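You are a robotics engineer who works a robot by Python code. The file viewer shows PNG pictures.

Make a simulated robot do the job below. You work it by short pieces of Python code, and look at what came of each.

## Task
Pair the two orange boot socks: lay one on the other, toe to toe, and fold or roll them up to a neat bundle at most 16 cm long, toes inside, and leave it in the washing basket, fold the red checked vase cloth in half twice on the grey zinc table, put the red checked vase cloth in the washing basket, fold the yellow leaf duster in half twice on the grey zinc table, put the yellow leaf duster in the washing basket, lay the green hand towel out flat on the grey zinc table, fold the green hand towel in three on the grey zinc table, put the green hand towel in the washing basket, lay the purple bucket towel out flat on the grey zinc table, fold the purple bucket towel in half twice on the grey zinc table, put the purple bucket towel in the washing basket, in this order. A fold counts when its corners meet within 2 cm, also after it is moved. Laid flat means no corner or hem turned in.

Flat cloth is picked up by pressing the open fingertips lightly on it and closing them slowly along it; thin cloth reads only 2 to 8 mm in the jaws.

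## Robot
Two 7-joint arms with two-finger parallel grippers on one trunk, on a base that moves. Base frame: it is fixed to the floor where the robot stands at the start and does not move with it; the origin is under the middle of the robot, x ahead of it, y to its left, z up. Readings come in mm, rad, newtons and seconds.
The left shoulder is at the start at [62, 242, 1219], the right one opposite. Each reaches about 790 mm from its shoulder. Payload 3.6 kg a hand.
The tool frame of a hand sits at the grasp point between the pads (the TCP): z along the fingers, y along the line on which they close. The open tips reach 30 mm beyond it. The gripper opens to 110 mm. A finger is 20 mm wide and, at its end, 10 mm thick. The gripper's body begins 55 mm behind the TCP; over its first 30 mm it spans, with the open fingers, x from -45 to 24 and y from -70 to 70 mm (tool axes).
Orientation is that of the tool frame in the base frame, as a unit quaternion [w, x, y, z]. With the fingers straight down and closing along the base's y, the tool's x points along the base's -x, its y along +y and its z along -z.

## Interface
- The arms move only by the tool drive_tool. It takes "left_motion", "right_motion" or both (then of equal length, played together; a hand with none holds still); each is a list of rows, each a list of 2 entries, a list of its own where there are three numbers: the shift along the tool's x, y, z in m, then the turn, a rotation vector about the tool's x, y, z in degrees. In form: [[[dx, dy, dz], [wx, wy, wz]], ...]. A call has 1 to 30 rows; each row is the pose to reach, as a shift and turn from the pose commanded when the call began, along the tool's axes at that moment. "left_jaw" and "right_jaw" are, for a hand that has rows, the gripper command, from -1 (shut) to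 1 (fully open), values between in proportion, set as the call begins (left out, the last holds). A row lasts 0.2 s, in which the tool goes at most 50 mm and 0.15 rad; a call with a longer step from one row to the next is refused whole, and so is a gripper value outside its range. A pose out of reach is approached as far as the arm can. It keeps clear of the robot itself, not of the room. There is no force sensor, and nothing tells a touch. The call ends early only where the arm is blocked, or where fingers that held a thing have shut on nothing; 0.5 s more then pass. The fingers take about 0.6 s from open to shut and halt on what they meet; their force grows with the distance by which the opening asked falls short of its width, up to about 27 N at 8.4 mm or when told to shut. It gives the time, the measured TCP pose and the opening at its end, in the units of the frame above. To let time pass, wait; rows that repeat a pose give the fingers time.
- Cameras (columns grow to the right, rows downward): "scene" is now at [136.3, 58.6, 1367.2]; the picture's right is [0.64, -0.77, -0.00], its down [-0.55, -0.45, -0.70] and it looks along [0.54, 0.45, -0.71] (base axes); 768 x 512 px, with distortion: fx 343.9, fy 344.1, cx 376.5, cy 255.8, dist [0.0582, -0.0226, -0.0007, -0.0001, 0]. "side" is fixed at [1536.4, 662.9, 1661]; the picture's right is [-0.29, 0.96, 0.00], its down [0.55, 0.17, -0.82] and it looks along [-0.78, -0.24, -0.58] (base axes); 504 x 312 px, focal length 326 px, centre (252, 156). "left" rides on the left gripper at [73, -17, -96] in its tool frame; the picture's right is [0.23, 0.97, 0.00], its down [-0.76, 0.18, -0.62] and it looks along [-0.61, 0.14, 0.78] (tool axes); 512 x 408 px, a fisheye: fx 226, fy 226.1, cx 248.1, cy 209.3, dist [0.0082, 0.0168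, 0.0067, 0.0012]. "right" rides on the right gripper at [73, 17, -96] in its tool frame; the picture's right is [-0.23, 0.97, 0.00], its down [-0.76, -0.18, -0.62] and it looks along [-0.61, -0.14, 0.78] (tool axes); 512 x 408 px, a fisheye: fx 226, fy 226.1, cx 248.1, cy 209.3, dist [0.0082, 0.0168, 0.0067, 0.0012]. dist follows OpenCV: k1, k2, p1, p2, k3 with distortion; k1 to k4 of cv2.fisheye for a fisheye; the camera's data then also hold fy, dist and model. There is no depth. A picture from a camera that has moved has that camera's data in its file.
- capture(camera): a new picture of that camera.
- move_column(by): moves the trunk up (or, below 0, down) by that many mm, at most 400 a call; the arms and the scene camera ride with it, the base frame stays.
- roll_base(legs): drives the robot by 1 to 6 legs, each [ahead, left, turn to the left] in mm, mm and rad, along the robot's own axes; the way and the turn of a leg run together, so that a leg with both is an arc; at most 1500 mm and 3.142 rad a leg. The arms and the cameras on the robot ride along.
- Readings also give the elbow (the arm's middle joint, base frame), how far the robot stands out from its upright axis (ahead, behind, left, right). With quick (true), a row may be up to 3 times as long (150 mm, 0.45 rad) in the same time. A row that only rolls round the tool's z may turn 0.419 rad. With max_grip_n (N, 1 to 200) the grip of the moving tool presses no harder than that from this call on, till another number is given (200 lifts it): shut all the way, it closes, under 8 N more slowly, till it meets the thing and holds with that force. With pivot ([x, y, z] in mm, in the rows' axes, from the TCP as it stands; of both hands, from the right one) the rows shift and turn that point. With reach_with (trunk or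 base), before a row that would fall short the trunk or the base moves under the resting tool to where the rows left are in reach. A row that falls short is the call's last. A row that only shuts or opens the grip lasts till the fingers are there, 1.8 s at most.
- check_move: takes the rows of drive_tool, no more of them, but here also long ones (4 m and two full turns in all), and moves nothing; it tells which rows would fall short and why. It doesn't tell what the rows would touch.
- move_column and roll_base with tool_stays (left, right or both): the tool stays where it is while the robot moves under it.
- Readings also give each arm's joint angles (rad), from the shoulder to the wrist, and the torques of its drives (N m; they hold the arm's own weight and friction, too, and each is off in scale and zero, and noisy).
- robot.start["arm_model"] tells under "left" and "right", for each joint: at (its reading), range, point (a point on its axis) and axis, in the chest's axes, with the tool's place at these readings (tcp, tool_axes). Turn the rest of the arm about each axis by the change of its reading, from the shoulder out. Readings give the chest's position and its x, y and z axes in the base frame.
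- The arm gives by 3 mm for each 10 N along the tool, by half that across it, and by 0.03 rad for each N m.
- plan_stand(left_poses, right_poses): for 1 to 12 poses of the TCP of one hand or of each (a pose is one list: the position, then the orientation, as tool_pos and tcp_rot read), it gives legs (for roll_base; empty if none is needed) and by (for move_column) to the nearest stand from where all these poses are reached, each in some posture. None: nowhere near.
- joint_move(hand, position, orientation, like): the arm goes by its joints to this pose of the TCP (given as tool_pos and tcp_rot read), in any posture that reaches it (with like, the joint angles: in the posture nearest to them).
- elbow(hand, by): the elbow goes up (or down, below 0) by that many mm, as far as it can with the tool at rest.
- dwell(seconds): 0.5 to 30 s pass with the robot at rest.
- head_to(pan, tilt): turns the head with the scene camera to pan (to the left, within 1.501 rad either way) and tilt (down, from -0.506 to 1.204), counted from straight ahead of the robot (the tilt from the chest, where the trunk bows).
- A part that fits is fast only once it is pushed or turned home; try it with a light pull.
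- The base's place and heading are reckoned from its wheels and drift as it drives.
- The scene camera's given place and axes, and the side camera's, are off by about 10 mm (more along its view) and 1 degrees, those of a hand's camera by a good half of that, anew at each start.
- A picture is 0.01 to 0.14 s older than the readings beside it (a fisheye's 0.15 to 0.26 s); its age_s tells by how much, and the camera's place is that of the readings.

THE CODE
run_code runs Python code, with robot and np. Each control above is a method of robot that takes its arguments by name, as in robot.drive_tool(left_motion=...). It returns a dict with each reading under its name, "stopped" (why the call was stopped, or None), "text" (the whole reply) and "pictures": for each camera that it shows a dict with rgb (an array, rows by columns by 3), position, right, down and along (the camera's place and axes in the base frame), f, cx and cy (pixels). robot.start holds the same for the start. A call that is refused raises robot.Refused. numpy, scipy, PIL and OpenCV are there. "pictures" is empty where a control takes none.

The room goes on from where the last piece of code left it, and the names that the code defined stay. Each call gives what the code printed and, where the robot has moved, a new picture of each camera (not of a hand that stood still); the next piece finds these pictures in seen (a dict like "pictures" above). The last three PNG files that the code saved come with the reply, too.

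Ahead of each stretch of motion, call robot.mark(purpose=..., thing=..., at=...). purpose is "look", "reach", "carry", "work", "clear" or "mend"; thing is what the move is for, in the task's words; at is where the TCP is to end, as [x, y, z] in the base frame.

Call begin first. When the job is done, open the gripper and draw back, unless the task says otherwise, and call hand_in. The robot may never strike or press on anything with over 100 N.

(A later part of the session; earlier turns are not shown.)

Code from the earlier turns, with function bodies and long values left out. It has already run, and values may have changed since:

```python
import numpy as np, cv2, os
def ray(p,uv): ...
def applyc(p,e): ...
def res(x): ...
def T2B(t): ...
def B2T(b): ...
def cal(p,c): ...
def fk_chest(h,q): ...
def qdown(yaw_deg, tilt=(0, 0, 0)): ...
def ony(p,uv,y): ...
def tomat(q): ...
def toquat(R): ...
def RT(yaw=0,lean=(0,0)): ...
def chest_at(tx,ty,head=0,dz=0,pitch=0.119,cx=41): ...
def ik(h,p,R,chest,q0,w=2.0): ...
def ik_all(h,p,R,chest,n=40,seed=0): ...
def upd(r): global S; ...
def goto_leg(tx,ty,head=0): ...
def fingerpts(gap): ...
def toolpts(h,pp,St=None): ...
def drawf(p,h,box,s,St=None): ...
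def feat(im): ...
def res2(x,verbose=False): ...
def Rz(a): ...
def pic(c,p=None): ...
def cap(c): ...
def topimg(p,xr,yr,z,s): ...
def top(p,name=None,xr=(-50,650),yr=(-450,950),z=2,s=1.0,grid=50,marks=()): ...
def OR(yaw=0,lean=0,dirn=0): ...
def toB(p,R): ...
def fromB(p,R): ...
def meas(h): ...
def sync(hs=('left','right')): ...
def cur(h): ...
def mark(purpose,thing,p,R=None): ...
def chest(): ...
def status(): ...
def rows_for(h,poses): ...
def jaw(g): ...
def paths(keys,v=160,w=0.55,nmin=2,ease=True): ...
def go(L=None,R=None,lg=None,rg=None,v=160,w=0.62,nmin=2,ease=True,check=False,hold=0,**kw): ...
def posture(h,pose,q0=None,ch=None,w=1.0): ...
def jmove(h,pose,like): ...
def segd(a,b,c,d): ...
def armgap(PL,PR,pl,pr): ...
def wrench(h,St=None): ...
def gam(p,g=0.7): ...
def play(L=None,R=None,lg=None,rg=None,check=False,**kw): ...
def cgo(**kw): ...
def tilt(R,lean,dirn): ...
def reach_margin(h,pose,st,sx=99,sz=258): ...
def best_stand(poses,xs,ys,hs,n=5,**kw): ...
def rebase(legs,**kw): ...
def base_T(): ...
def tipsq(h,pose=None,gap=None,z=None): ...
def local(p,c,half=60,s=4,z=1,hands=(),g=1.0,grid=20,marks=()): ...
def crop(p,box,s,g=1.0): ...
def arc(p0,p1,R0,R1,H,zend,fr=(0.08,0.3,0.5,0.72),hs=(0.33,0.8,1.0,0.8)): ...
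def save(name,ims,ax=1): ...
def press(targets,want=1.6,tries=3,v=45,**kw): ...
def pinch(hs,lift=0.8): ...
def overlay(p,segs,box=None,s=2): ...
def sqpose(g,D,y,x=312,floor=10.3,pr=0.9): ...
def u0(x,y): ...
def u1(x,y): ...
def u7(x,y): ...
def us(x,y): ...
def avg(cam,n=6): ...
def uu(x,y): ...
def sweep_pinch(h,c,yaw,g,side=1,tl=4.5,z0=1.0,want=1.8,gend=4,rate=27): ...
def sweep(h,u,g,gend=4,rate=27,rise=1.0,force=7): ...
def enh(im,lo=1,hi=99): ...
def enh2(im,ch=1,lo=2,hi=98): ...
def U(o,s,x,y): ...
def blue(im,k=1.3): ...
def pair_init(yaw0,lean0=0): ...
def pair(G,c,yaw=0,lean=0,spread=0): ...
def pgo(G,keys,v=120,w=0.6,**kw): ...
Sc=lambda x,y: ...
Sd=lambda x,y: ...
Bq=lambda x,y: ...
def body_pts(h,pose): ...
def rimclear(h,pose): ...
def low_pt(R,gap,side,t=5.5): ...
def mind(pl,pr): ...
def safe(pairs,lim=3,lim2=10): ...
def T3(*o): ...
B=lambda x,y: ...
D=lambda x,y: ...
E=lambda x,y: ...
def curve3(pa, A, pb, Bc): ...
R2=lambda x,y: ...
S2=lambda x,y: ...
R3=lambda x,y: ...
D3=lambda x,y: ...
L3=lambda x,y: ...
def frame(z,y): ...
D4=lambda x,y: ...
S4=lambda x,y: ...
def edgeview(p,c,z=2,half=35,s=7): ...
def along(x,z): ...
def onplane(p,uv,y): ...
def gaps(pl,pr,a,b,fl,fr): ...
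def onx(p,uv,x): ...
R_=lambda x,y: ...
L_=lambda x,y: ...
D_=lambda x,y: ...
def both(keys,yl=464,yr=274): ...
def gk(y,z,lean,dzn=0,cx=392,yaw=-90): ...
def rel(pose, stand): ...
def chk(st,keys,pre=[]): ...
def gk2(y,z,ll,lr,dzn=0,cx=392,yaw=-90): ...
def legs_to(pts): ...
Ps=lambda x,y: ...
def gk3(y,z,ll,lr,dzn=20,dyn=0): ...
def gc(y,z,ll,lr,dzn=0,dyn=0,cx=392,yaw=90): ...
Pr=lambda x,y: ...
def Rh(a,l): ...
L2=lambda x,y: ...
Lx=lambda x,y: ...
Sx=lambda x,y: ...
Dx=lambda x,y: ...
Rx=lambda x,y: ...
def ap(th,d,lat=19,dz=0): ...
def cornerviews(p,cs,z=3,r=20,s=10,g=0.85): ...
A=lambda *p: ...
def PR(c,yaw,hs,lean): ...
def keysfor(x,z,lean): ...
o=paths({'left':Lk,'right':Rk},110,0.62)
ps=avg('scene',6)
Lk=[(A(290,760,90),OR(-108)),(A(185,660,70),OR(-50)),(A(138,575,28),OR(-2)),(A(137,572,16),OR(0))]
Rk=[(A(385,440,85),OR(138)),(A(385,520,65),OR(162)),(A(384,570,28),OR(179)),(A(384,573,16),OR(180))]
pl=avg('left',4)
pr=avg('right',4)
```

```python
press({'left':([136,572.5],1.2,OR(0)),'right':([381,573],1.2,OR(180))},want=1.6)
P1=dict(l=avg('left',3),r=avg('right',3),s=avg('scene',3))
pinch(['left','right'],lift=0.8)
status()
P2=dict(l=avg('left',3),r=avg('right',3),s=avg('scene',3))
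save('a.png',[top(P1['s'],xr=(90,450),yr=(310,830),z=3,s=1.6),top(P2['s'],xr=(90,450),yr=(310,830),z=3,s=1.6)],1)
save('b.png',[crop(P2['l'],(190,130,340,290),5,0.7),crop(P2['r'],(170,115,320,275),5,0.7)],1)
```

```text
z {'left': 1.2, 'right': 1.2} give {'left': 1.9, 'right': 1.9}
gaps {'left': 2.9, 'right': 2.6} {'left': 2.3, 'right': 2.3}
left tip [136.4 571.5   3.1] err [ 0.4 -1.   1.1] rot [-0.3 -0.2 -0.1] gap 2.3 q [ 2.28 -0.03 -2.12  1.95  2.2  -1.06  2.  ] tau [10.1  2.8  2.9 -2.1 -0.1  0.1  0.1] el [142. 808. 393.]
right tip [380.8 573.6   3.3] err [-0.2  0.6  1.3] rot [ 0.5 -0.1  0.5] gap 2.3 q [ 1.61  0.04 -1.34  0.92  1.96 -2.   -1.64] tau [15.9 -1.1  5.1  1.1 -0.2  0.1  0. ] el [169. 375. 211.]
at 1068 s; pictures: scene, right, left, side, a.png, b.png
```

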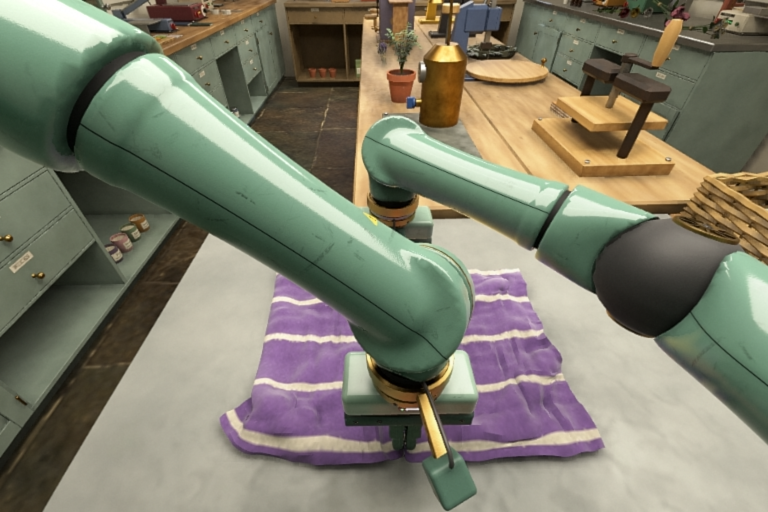

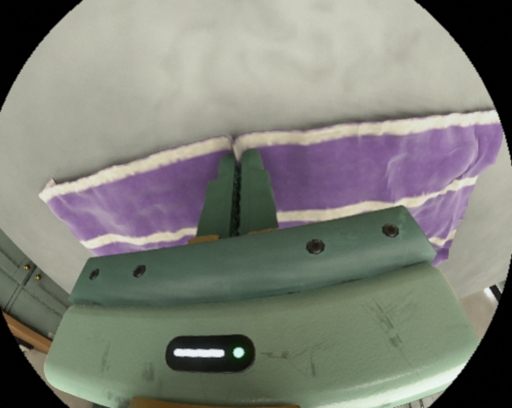

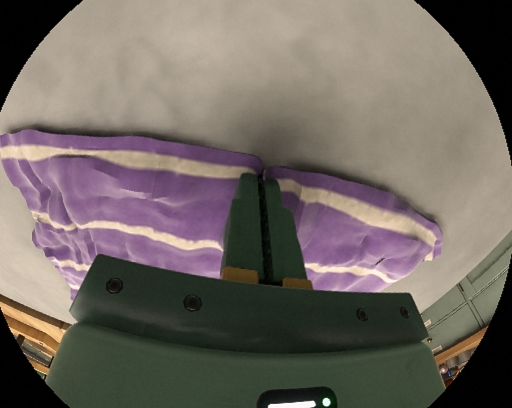

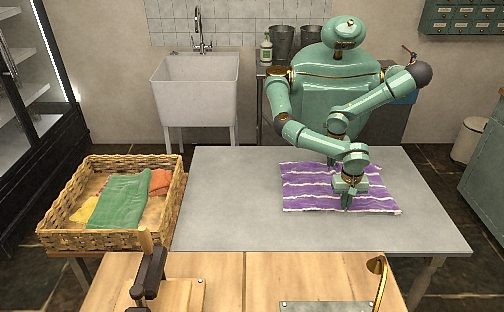

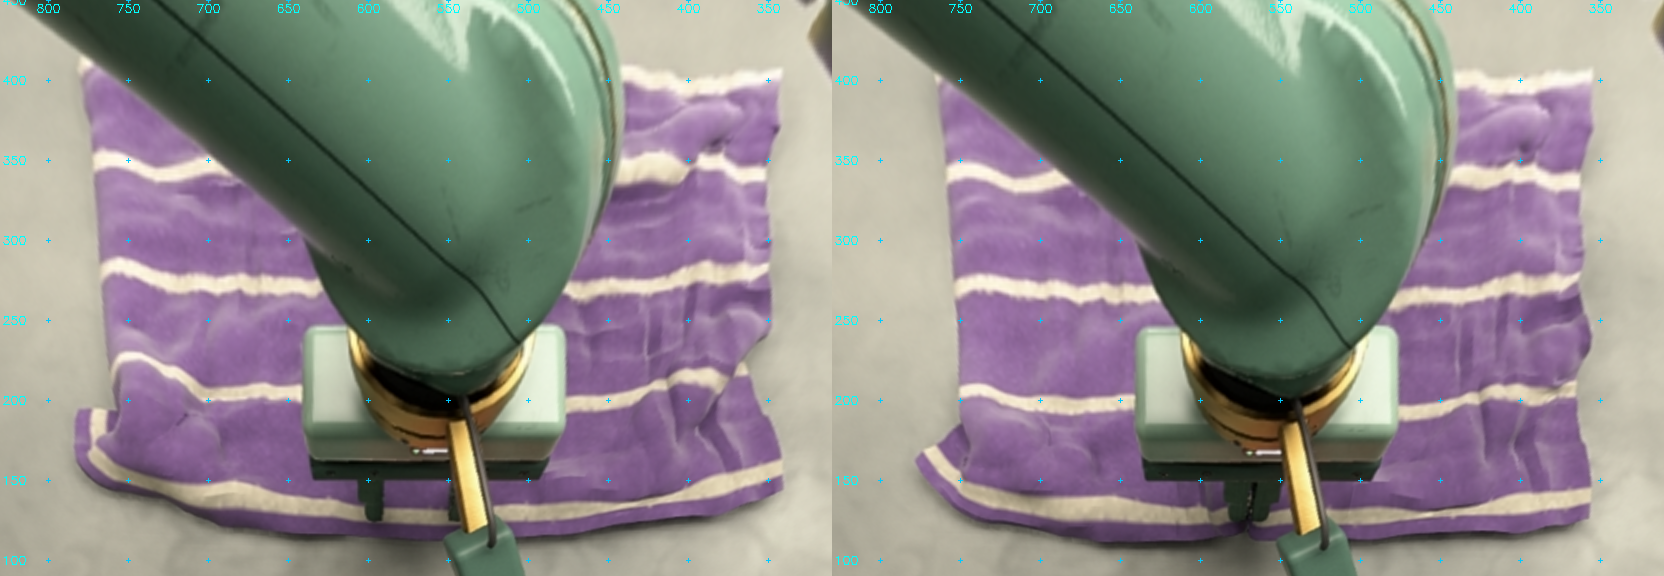

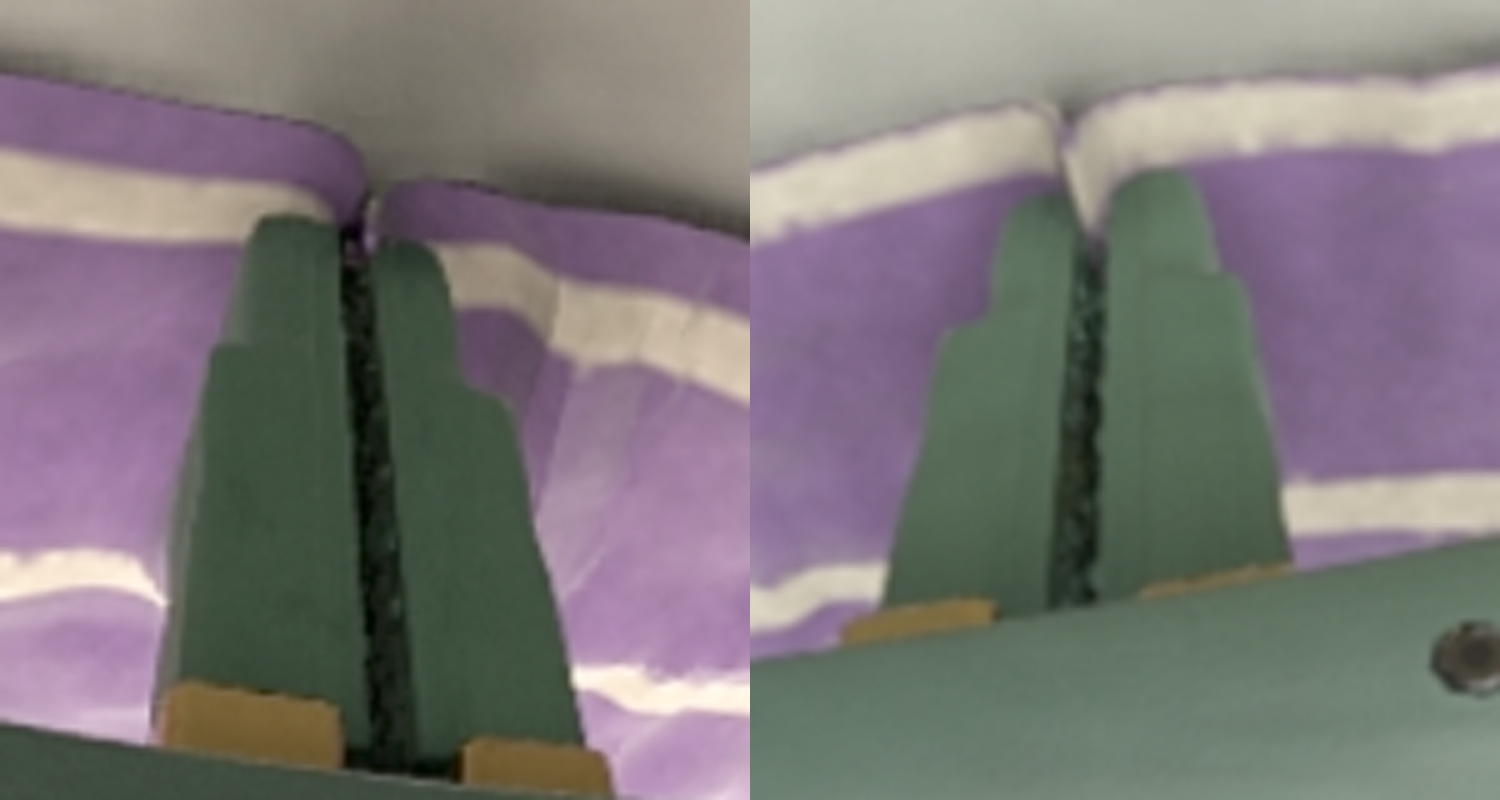

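```python
G,c0=pair_init(90); print(G['d'],c0)
def PG(c,yaw,lean,spread):
    l,r=pair(G,c,yaw,0,spread)
    return (l[0],tilt(l[1],lean,0)),(r[0],tilt(r[1],lean,0))
K=[PG((256,574,80),90,0,3),PG((245,578,170),78,4,5),PG((205,585,225),45,14,6),PG((150,590,245),15,20,6),PG((105,590,250),0,22,6)]
print(K[-1][0][1][:,2],K[-1][1][1][:,2])
mark('work','purple bucket towel',*K[-1][0])
cgo(L=[k[0] for k in K],R=[k[1] for k in K],v=125,w=0.55)
status()
pl=avg('left',2); pr=avg('right',2); pd=avg('side',5)
save('a.png',[crop(pd,(280,95,400,190),10,0.8)],1)
```

```text
[ -0.25 122.5    0.  ] [258.5  572.75   2.  ]
[ 0.37460659 -0.         -0.92718385] [ 0.37460659  0.         -0.92718385]
left tip [105.1 715.6 248.9] err [ 0.3  0.1 -1.1] rot [-0.5 -0.1 -0.5] gap 2.1 q [ 2.58  0.65 -1.48  2.37  2.64 -1.9   0.77] tau [ 7.4  0.1  2.5 -5.2 -0.3 -0.5 -0. ] el [  47. 1006.  450.]
right tip [106.2 462.5 250.2] err [ 1.  -2.   0.2] rot [0.4 0.  0. ] gap 2.3 q [ 2.69  0.73 -1.6   2.39  2.64 -1.82  0.63] tau [ 7.2 -2.5  3.8 -4.6 -0.5 -0.6  0. ] el [ 15. 172. 455.]
at 1074 s; pictures: scene, right, left, side, a.png
```

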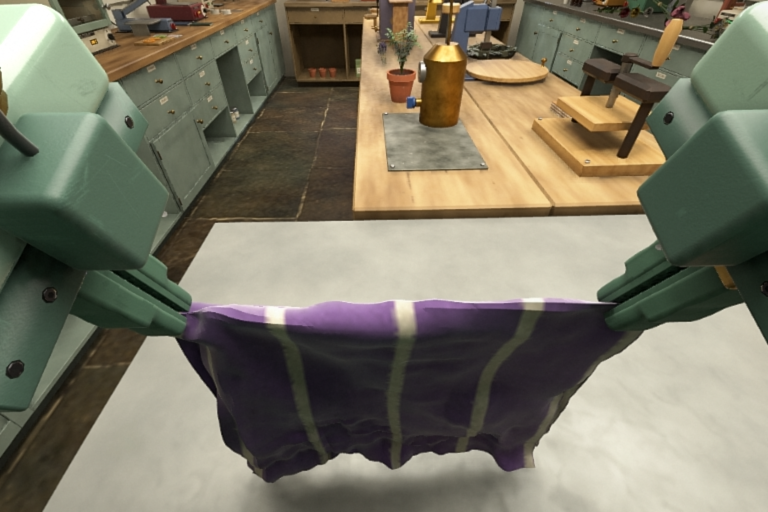

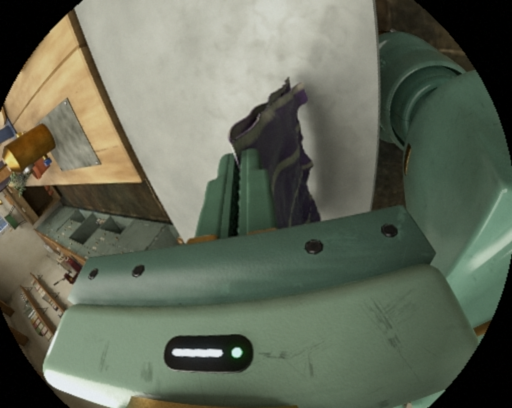

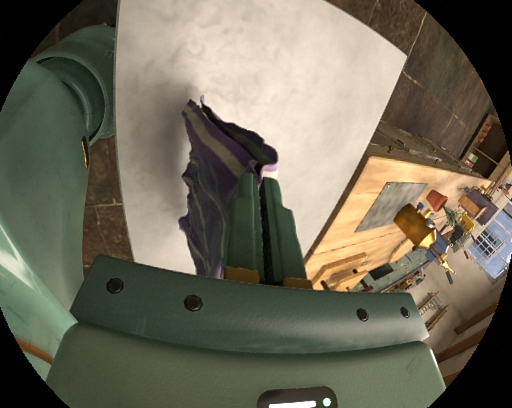

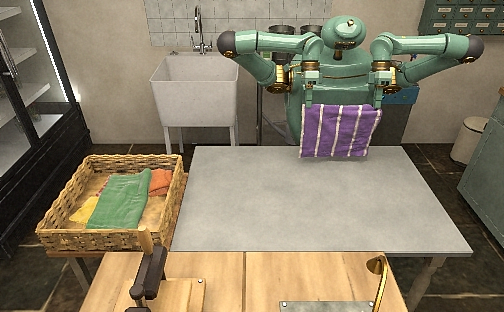

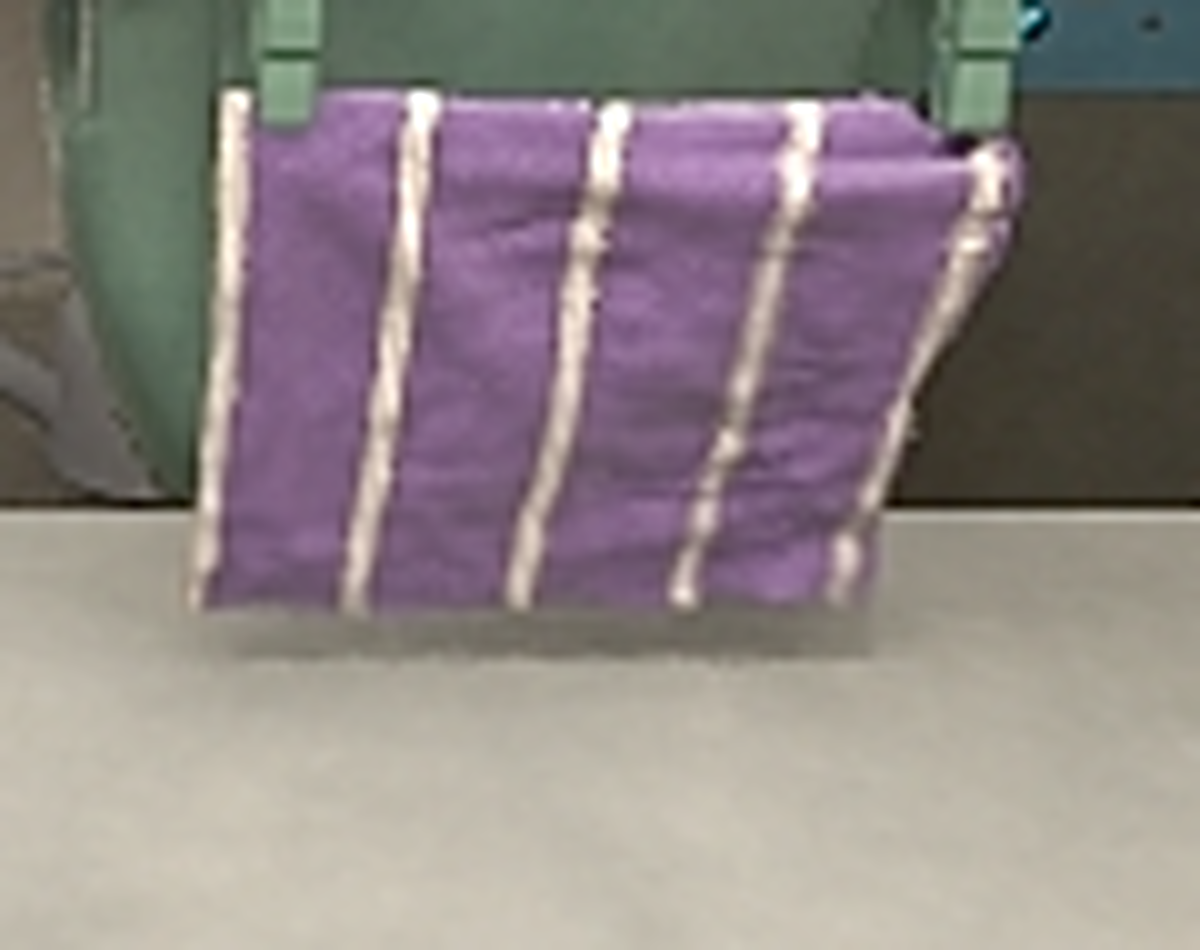

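```python
robot.dwell(seconds=0.5) if False else None
pl=avg('left',3); pr=avg('right',3); ps=avg('scene',3); pd=avg('side',4)
save('a.png',[crop(pl,(165,80,295,190),6,0.5),crop(pr,(215,60,345,170),6,0.5)],1)
save('b.png',[crop(ps,(215,400,315,500),8,0.5),crop(ps,(470,400,570,500),8,0.5)],1)
```

```text
at 1075 s; pictures: a.png, b.png
```

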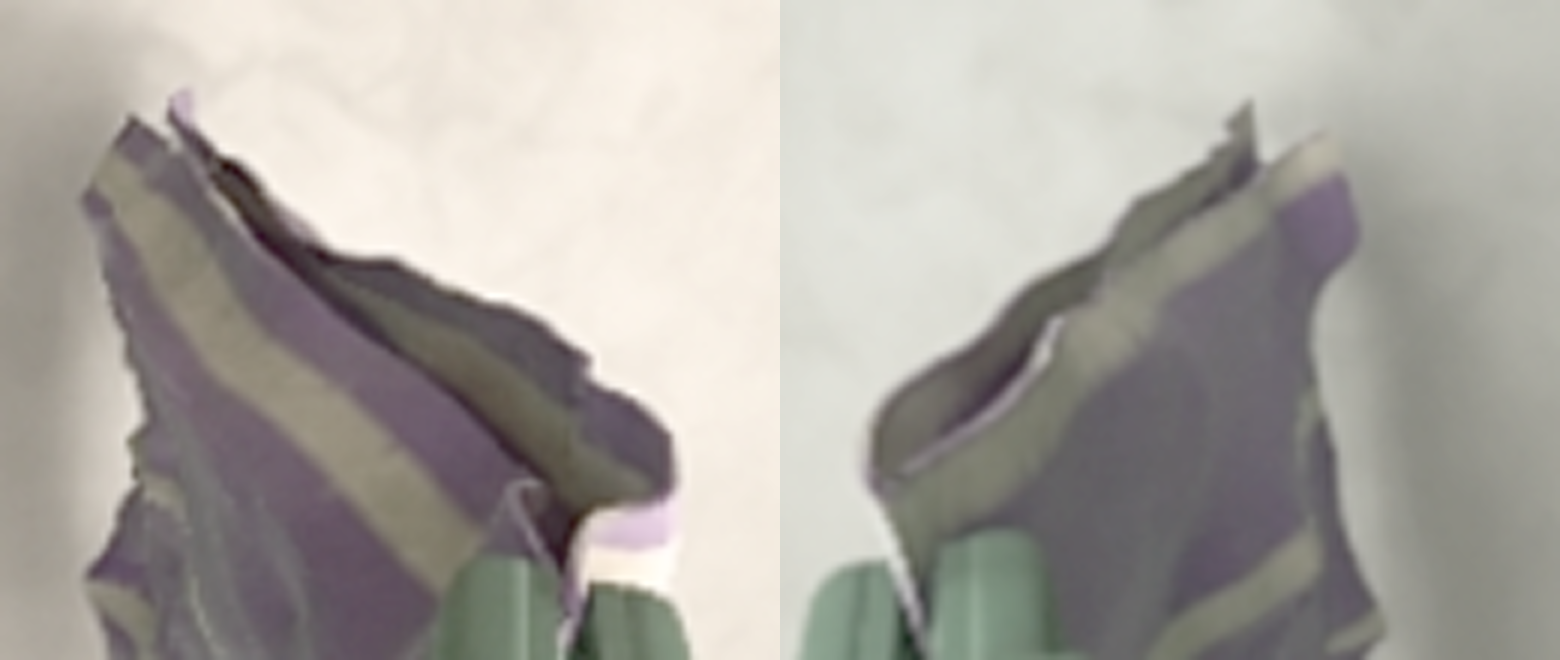

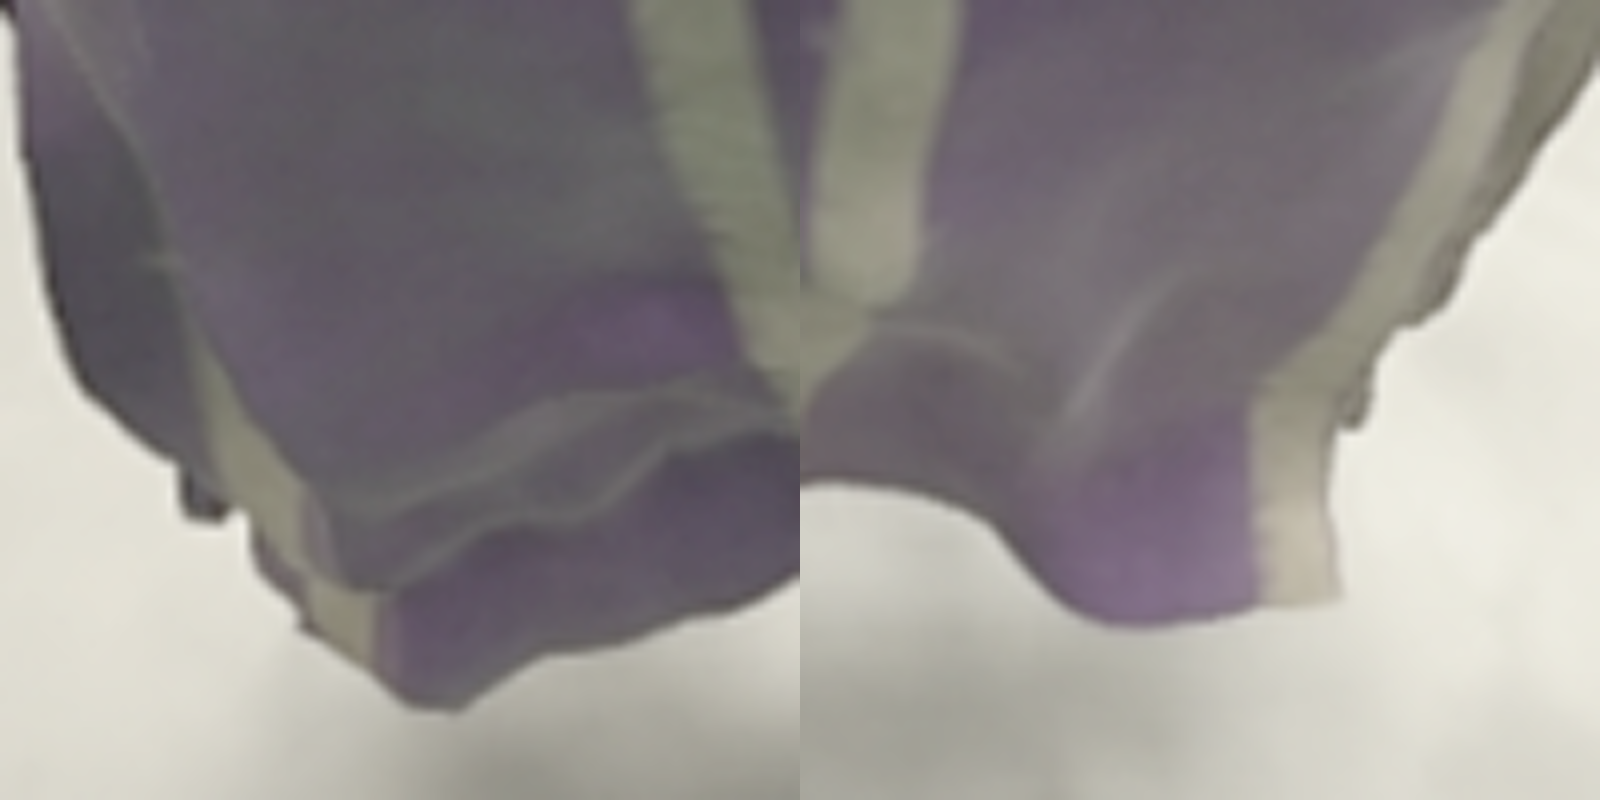

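```python
print('T+ ',T3((pl,U((165,80),6,133,117)),(ps,U((215,400),8,300,628))))
print('B+ ',T3((pl,U((165,80),6,187,88)),(ps,U((215,400),8,190,518))))
print('T- ',T3((pr,U((215,60),6,1325-780,132)),(ps,U((470,400),8,1343-800,598))))
print('B- ',T3((pr,U((215,60),6,1250-780,98)),(ps,U((470,400),8,1355-800,428))))
save('a.png',[crop(pd,(280,95,400,190),10,0.8)],1)
```

```text
T+  (array([ 92.4, 714.2,  36. ]), array([1.3, 1.3]))
B+  (array([100.3, 725.3,  49.5]), array([2.2, 2.2]))
T-  (array([ 94.1, 449.7,  32.7]), array([2.4, 2.4]))
B-  (array([111.9, 440.4,  30.7]), array([1.5, 1.5]))
at 1075 s; pictures: a.png
```

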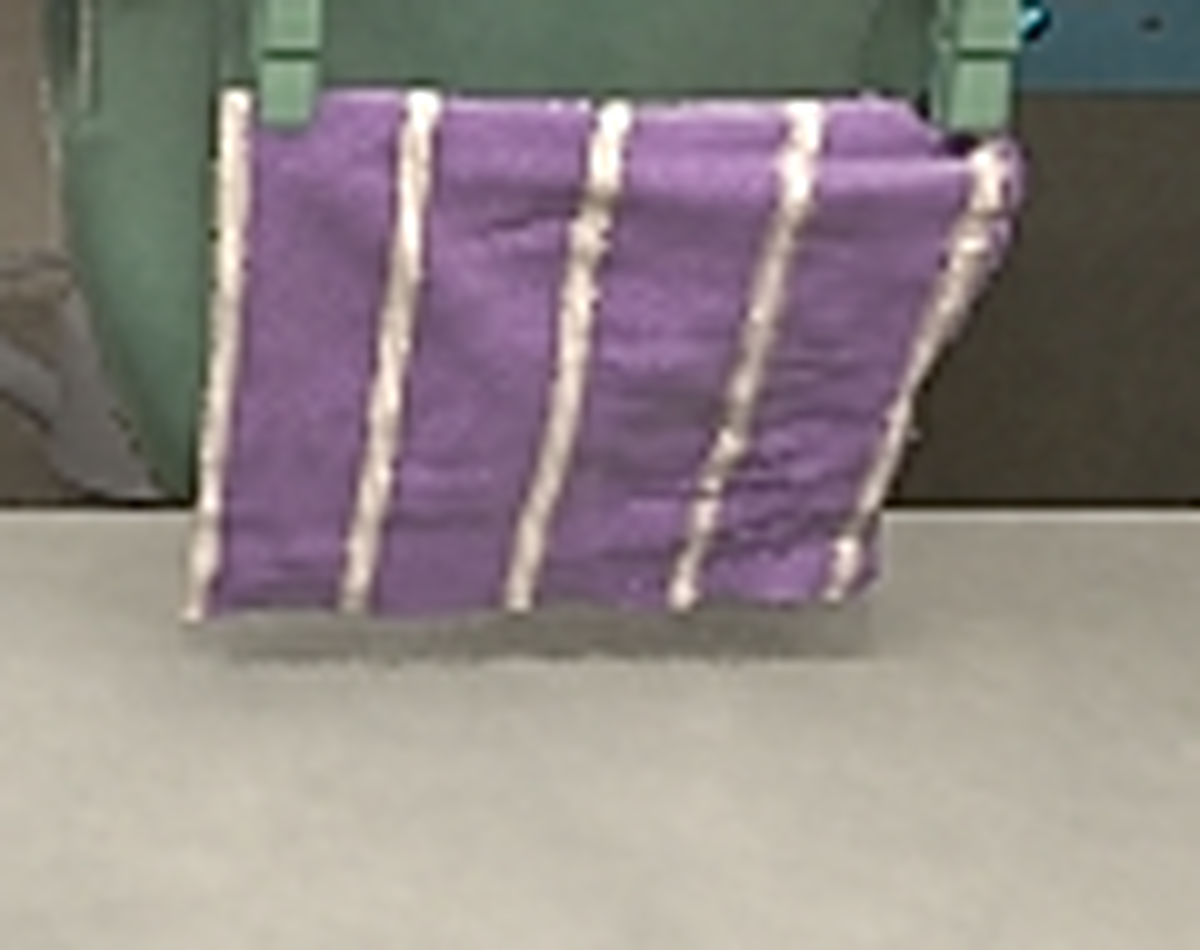

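```python
def onx(p,uv,x):
    d=ray(p,uv); o=np.array(p['position'],float); return o+d*((x-o[0])/d[:,0])[:,None]
pts=[U((280,95),10,*q) for q in [(192,622),(355,613),(520,611),(680,610),(830,602),(877,578)]]
print(onx(pd,pts,108).round())
print('tips',onx(pd,[U((280,95),10,288,125),U((280,95),10,975,130)],113).round(), 'top',onx(pd,[U((280,95),10,237,92),U((280,95),10,610,103),U((280,95),10,990,145)],108).round())
save('a.png',[crop(ps,(200,400,570,500),4.4,0.45)],1)
save('b.png',[crop(pl,(150,80,290,290),5,0.45),crop(pr,(215,60,355,270),5,0.45)],1)
```

```text
[[108. 446.  13.]
 [108. 513.  18.]
 [108. 581.  19.]
 [108. 647.  19.]
 [108. 708.  23.]
 [108. 725.  35.]]
tips [[113. 462. 244.]
 [113. 718. 242.]] top [[108. 442. 255.]
 [108. 582. 250.]
 [108. 727. 233.]]
at 1075 s; pictures: a.png, b.png
```

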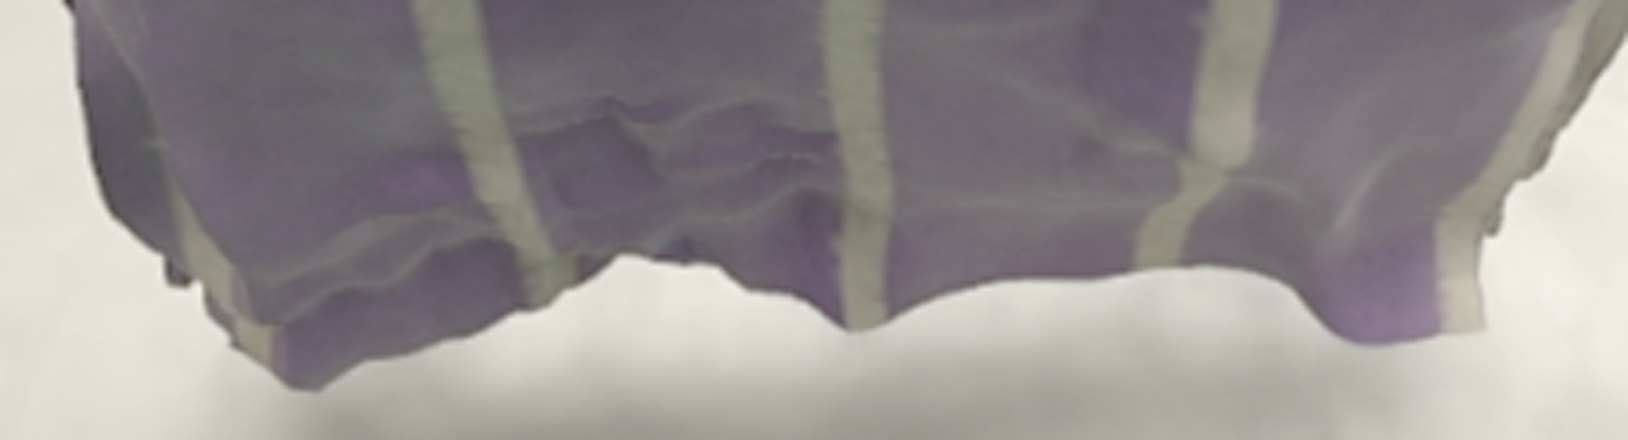

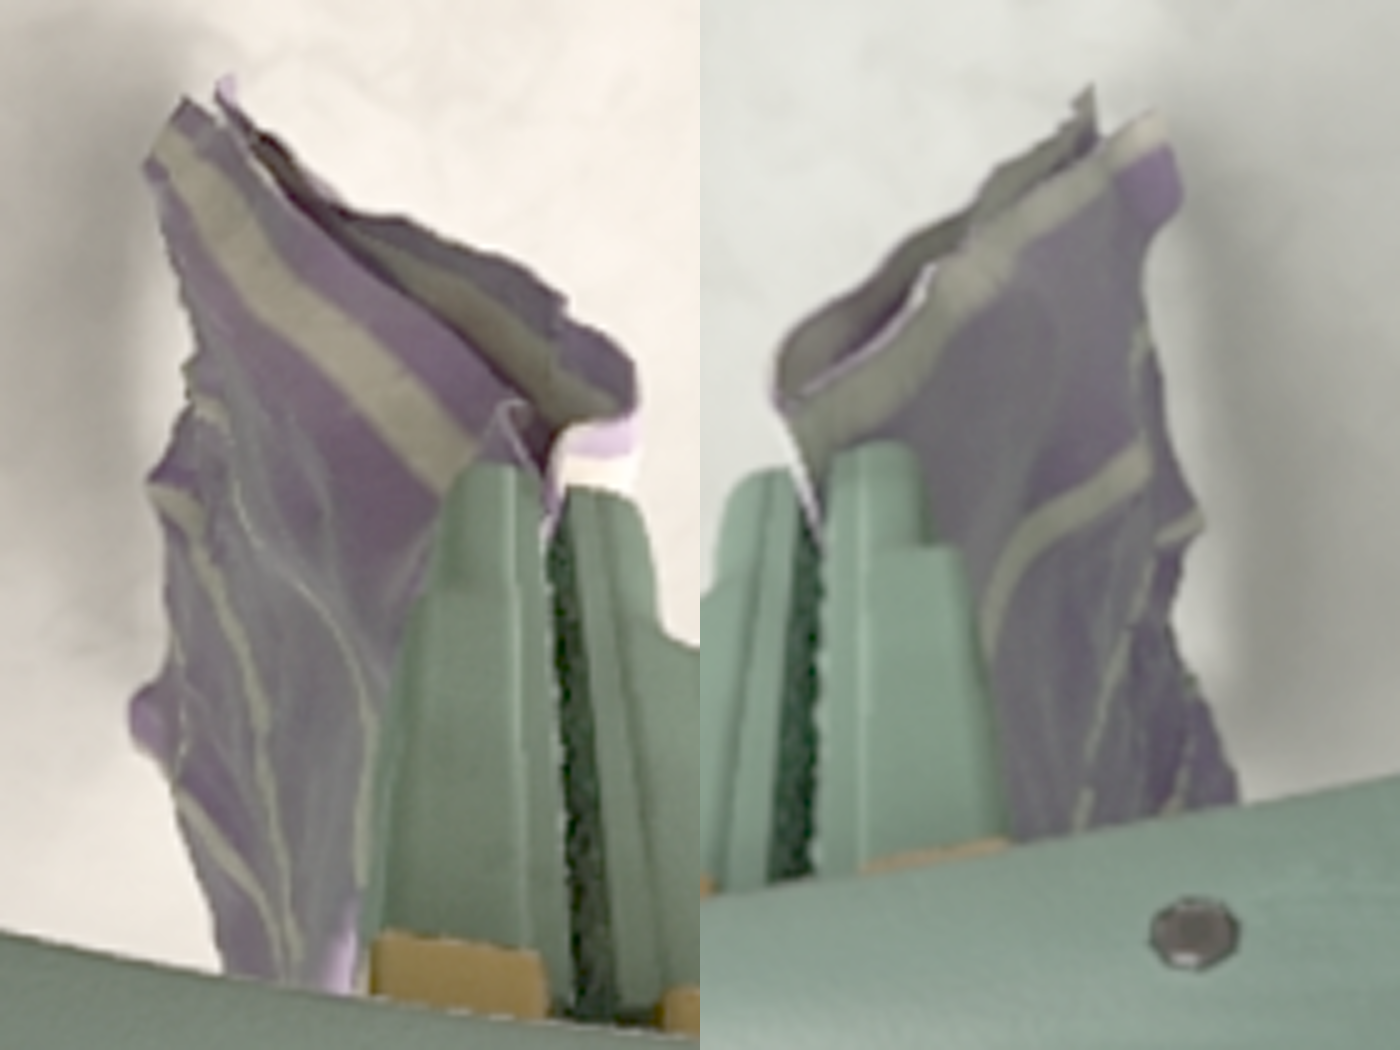

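```python
K=[PG((122,590,226),0,19,6),PG((185,590,188),0,13,6),PG((288,590,98),0,0,6),PG((384,590,9),0,-10,6)]
mark('work','purple bucket towel',*K[-1][0])
cgo(L=[k[0] for k in K],R=[k[1] for k in K],v=115,w=0.55)
status()
pl=avg('left',4); pr=avg('right',4); ps=avg('scene',4)
save('a.png',[top(ps,xr=(120,430),yr=(410,770),z=3,s=4)],1)
```

```text
left tip [385.1 714.3   8.2] err [ 1.3 -1.2 -0.8] rot [-0.3 -0.2 -0.2] gap 2.1 q [ 1.74  0.16 -1.6   0.8   2.34 -2.02 -0.26] tau [16.9  0.6  3.4 -0.1 -0.   0.1  0. ] el [174. 862. 243.]
right tip [384.8 465.2   8.2] err [ 0.6  0.7 -0.8] rot [ 0.2 -0.   0.3] gap 2.3 q [ 1.79  0.2  -1.72  0.82  2.42 -1.96 -0.33] tau [17.8 -0.   5.8 -1.3 -0.1  0.  -0.1] el [170. 324. 254.]
at 1079 s; pictures: scene, right, left, side, a.png
```

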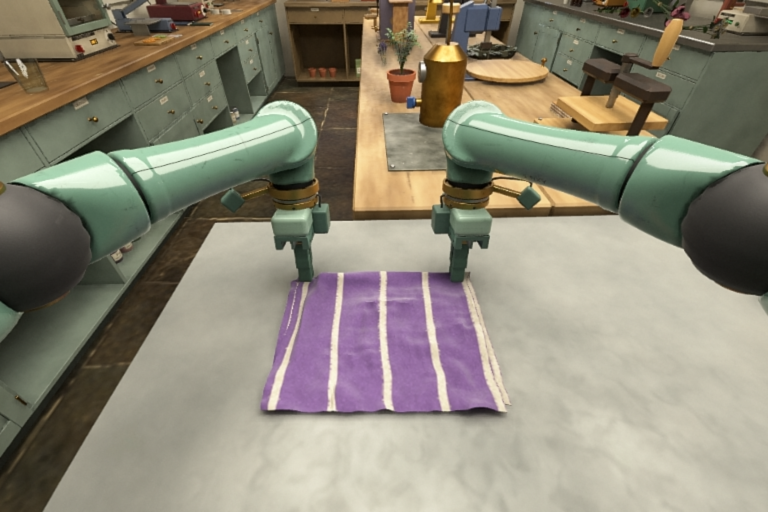

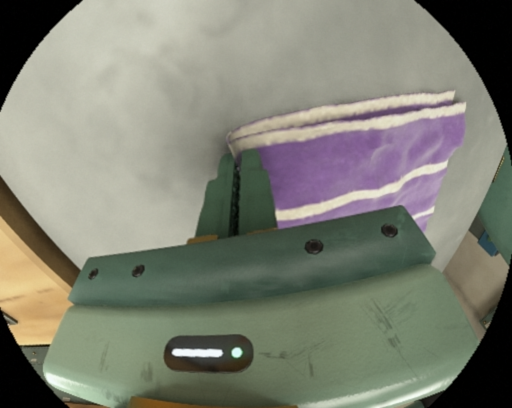

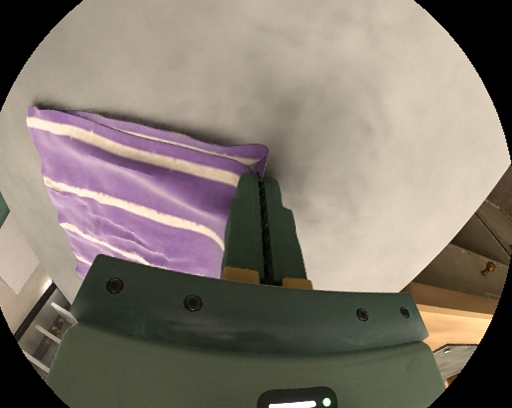

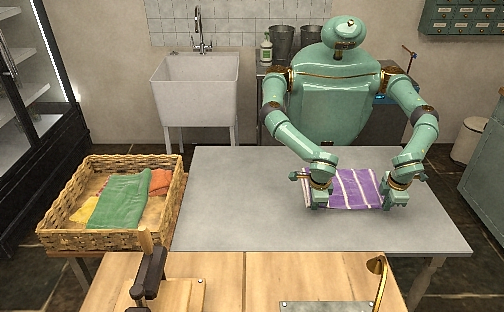

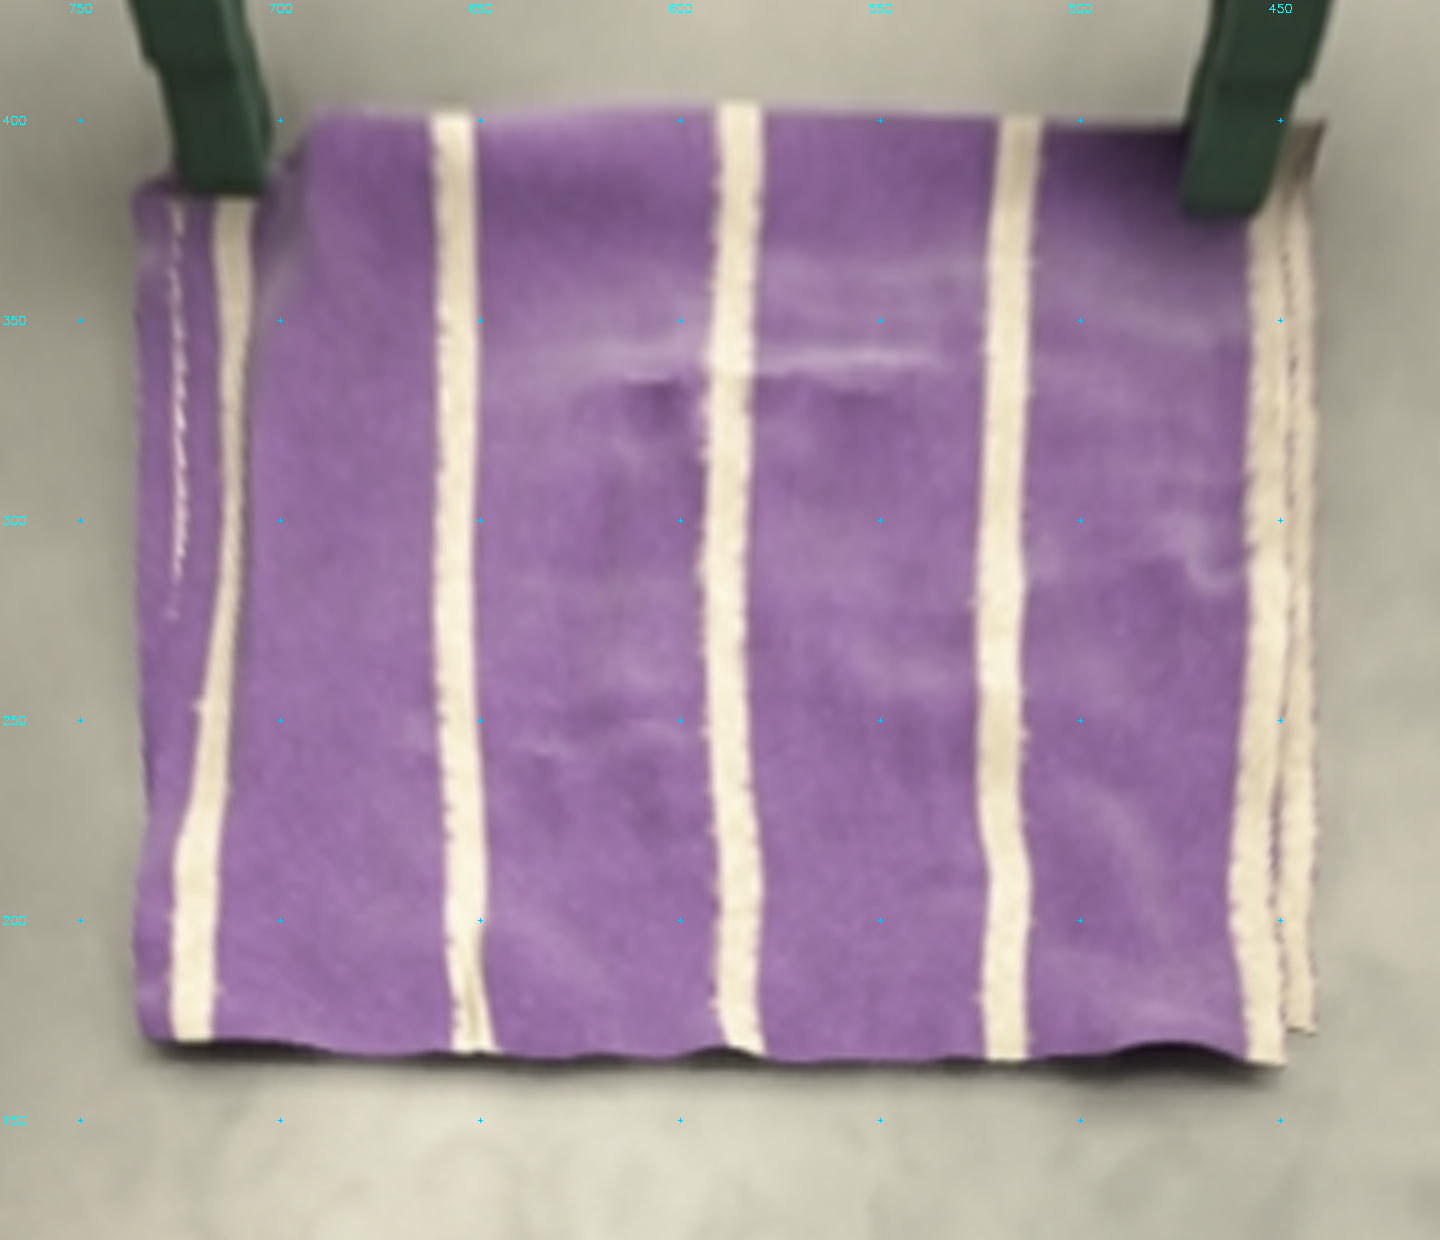

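```python
pl=avg('left',8); pr=avg('right',6); ps=avg('scene',8)
save('a.png',[crop(pl,(15,90,115,150),8,0.6),crop(ps,(250,370,330,430),8,0.45)],1)
save('b.png',[top(pl,xr=(140,420),yr=(660,760),z=4,s=4,grid=20),top(pr,xr=(140,420),yr=(420,520),z=4,s=4,grid=20)],1)
```

```text
at 1079 s; pictures: a.png, b.png
```

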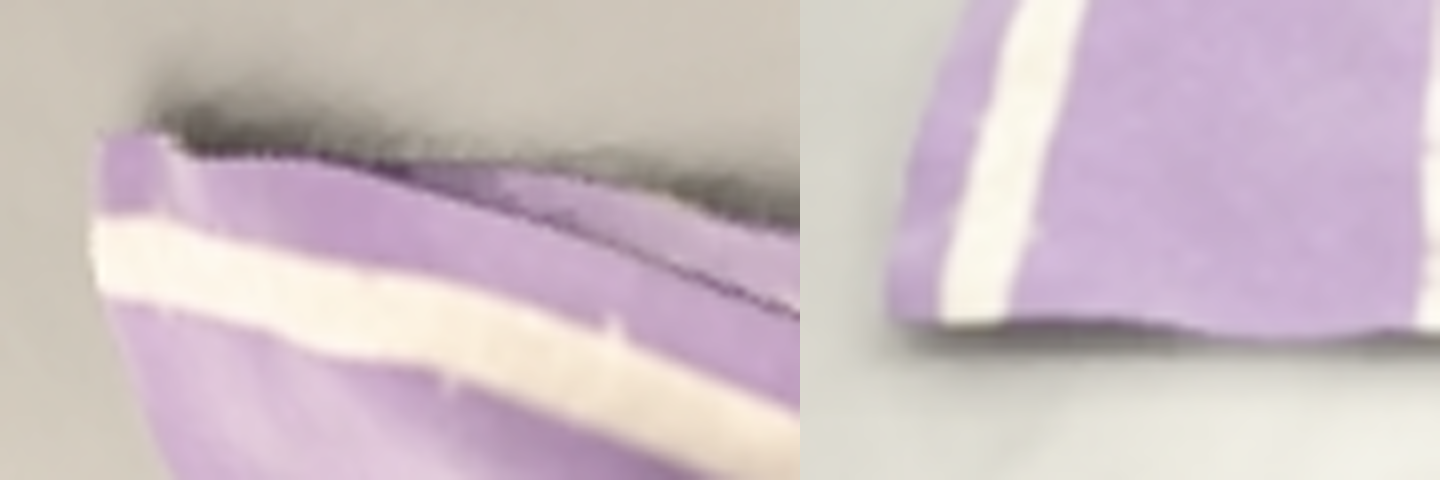

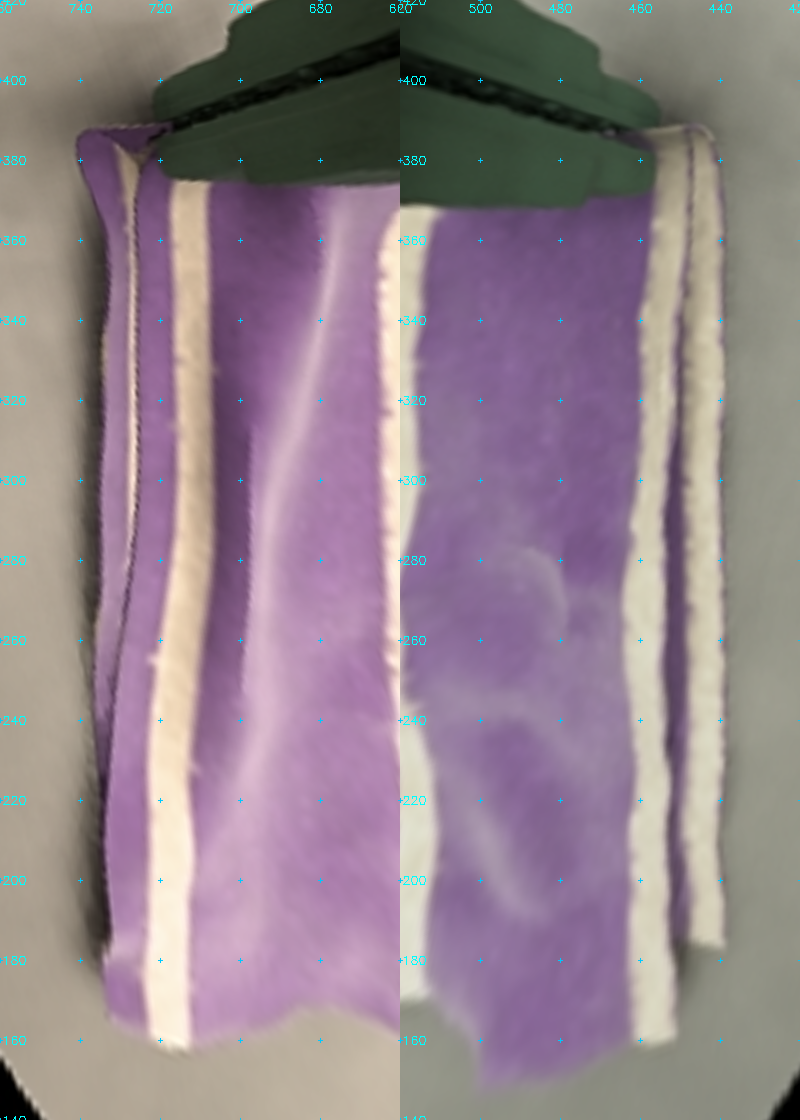

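```python
save('a.png',[crop(pr,(425,80,485,130),14,0.7),crop(ps,(480,380,530,430),14,0.6)],1)
```

```text
at 1079 s; pictures: a.png
```

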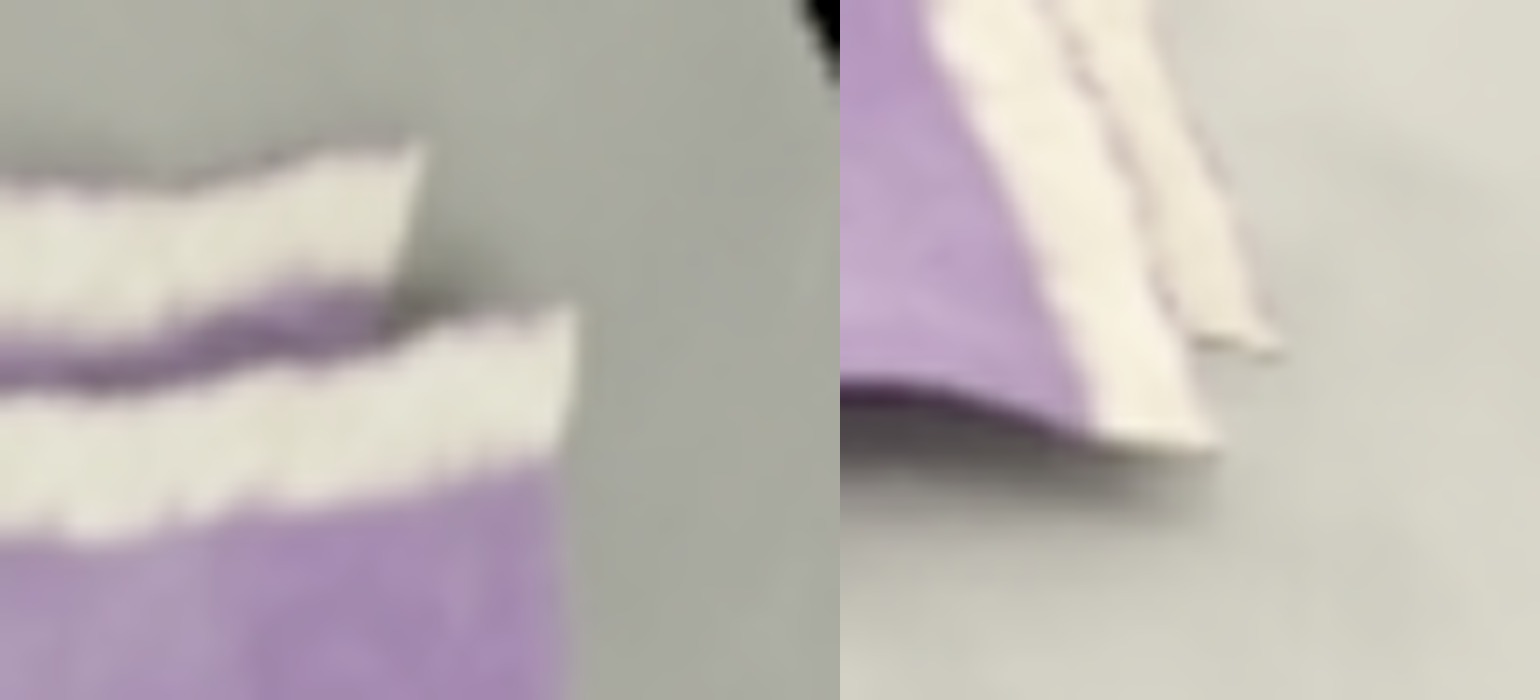

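```python
a=T3((pr,U((425,80),14,428,138)),(ps,U((480,380),14,1290-840,352)))
b=T3((pr,U((425,80),14,580,302)),(ps,U((480,380),14,1228-840,452)))
print('B-',a,'T-',b,np.round(a[0]-b[0],1))
print('T+',T3((pl,U((15,90),8,100,130)),(ps,U((250,370),8,888-800,318))))
print(np.round(ps['position']),np.round(pr['position']))
```

```text
B- (array([174.1, 439.4,  -1.4]), array([0.7, 0.7])) T- (array([162.5, 449.6,   5.5]), array([0.5, 0.5])) [ 11.6 -10.2  -6.9]
T+ (array([169.3, 733.8,   5.4]), array([0.7, 0.7]))
[-24. 599. 402.] [388. 399. 137.]
at 1079 s; pictures: none, as the robot has not moved
```

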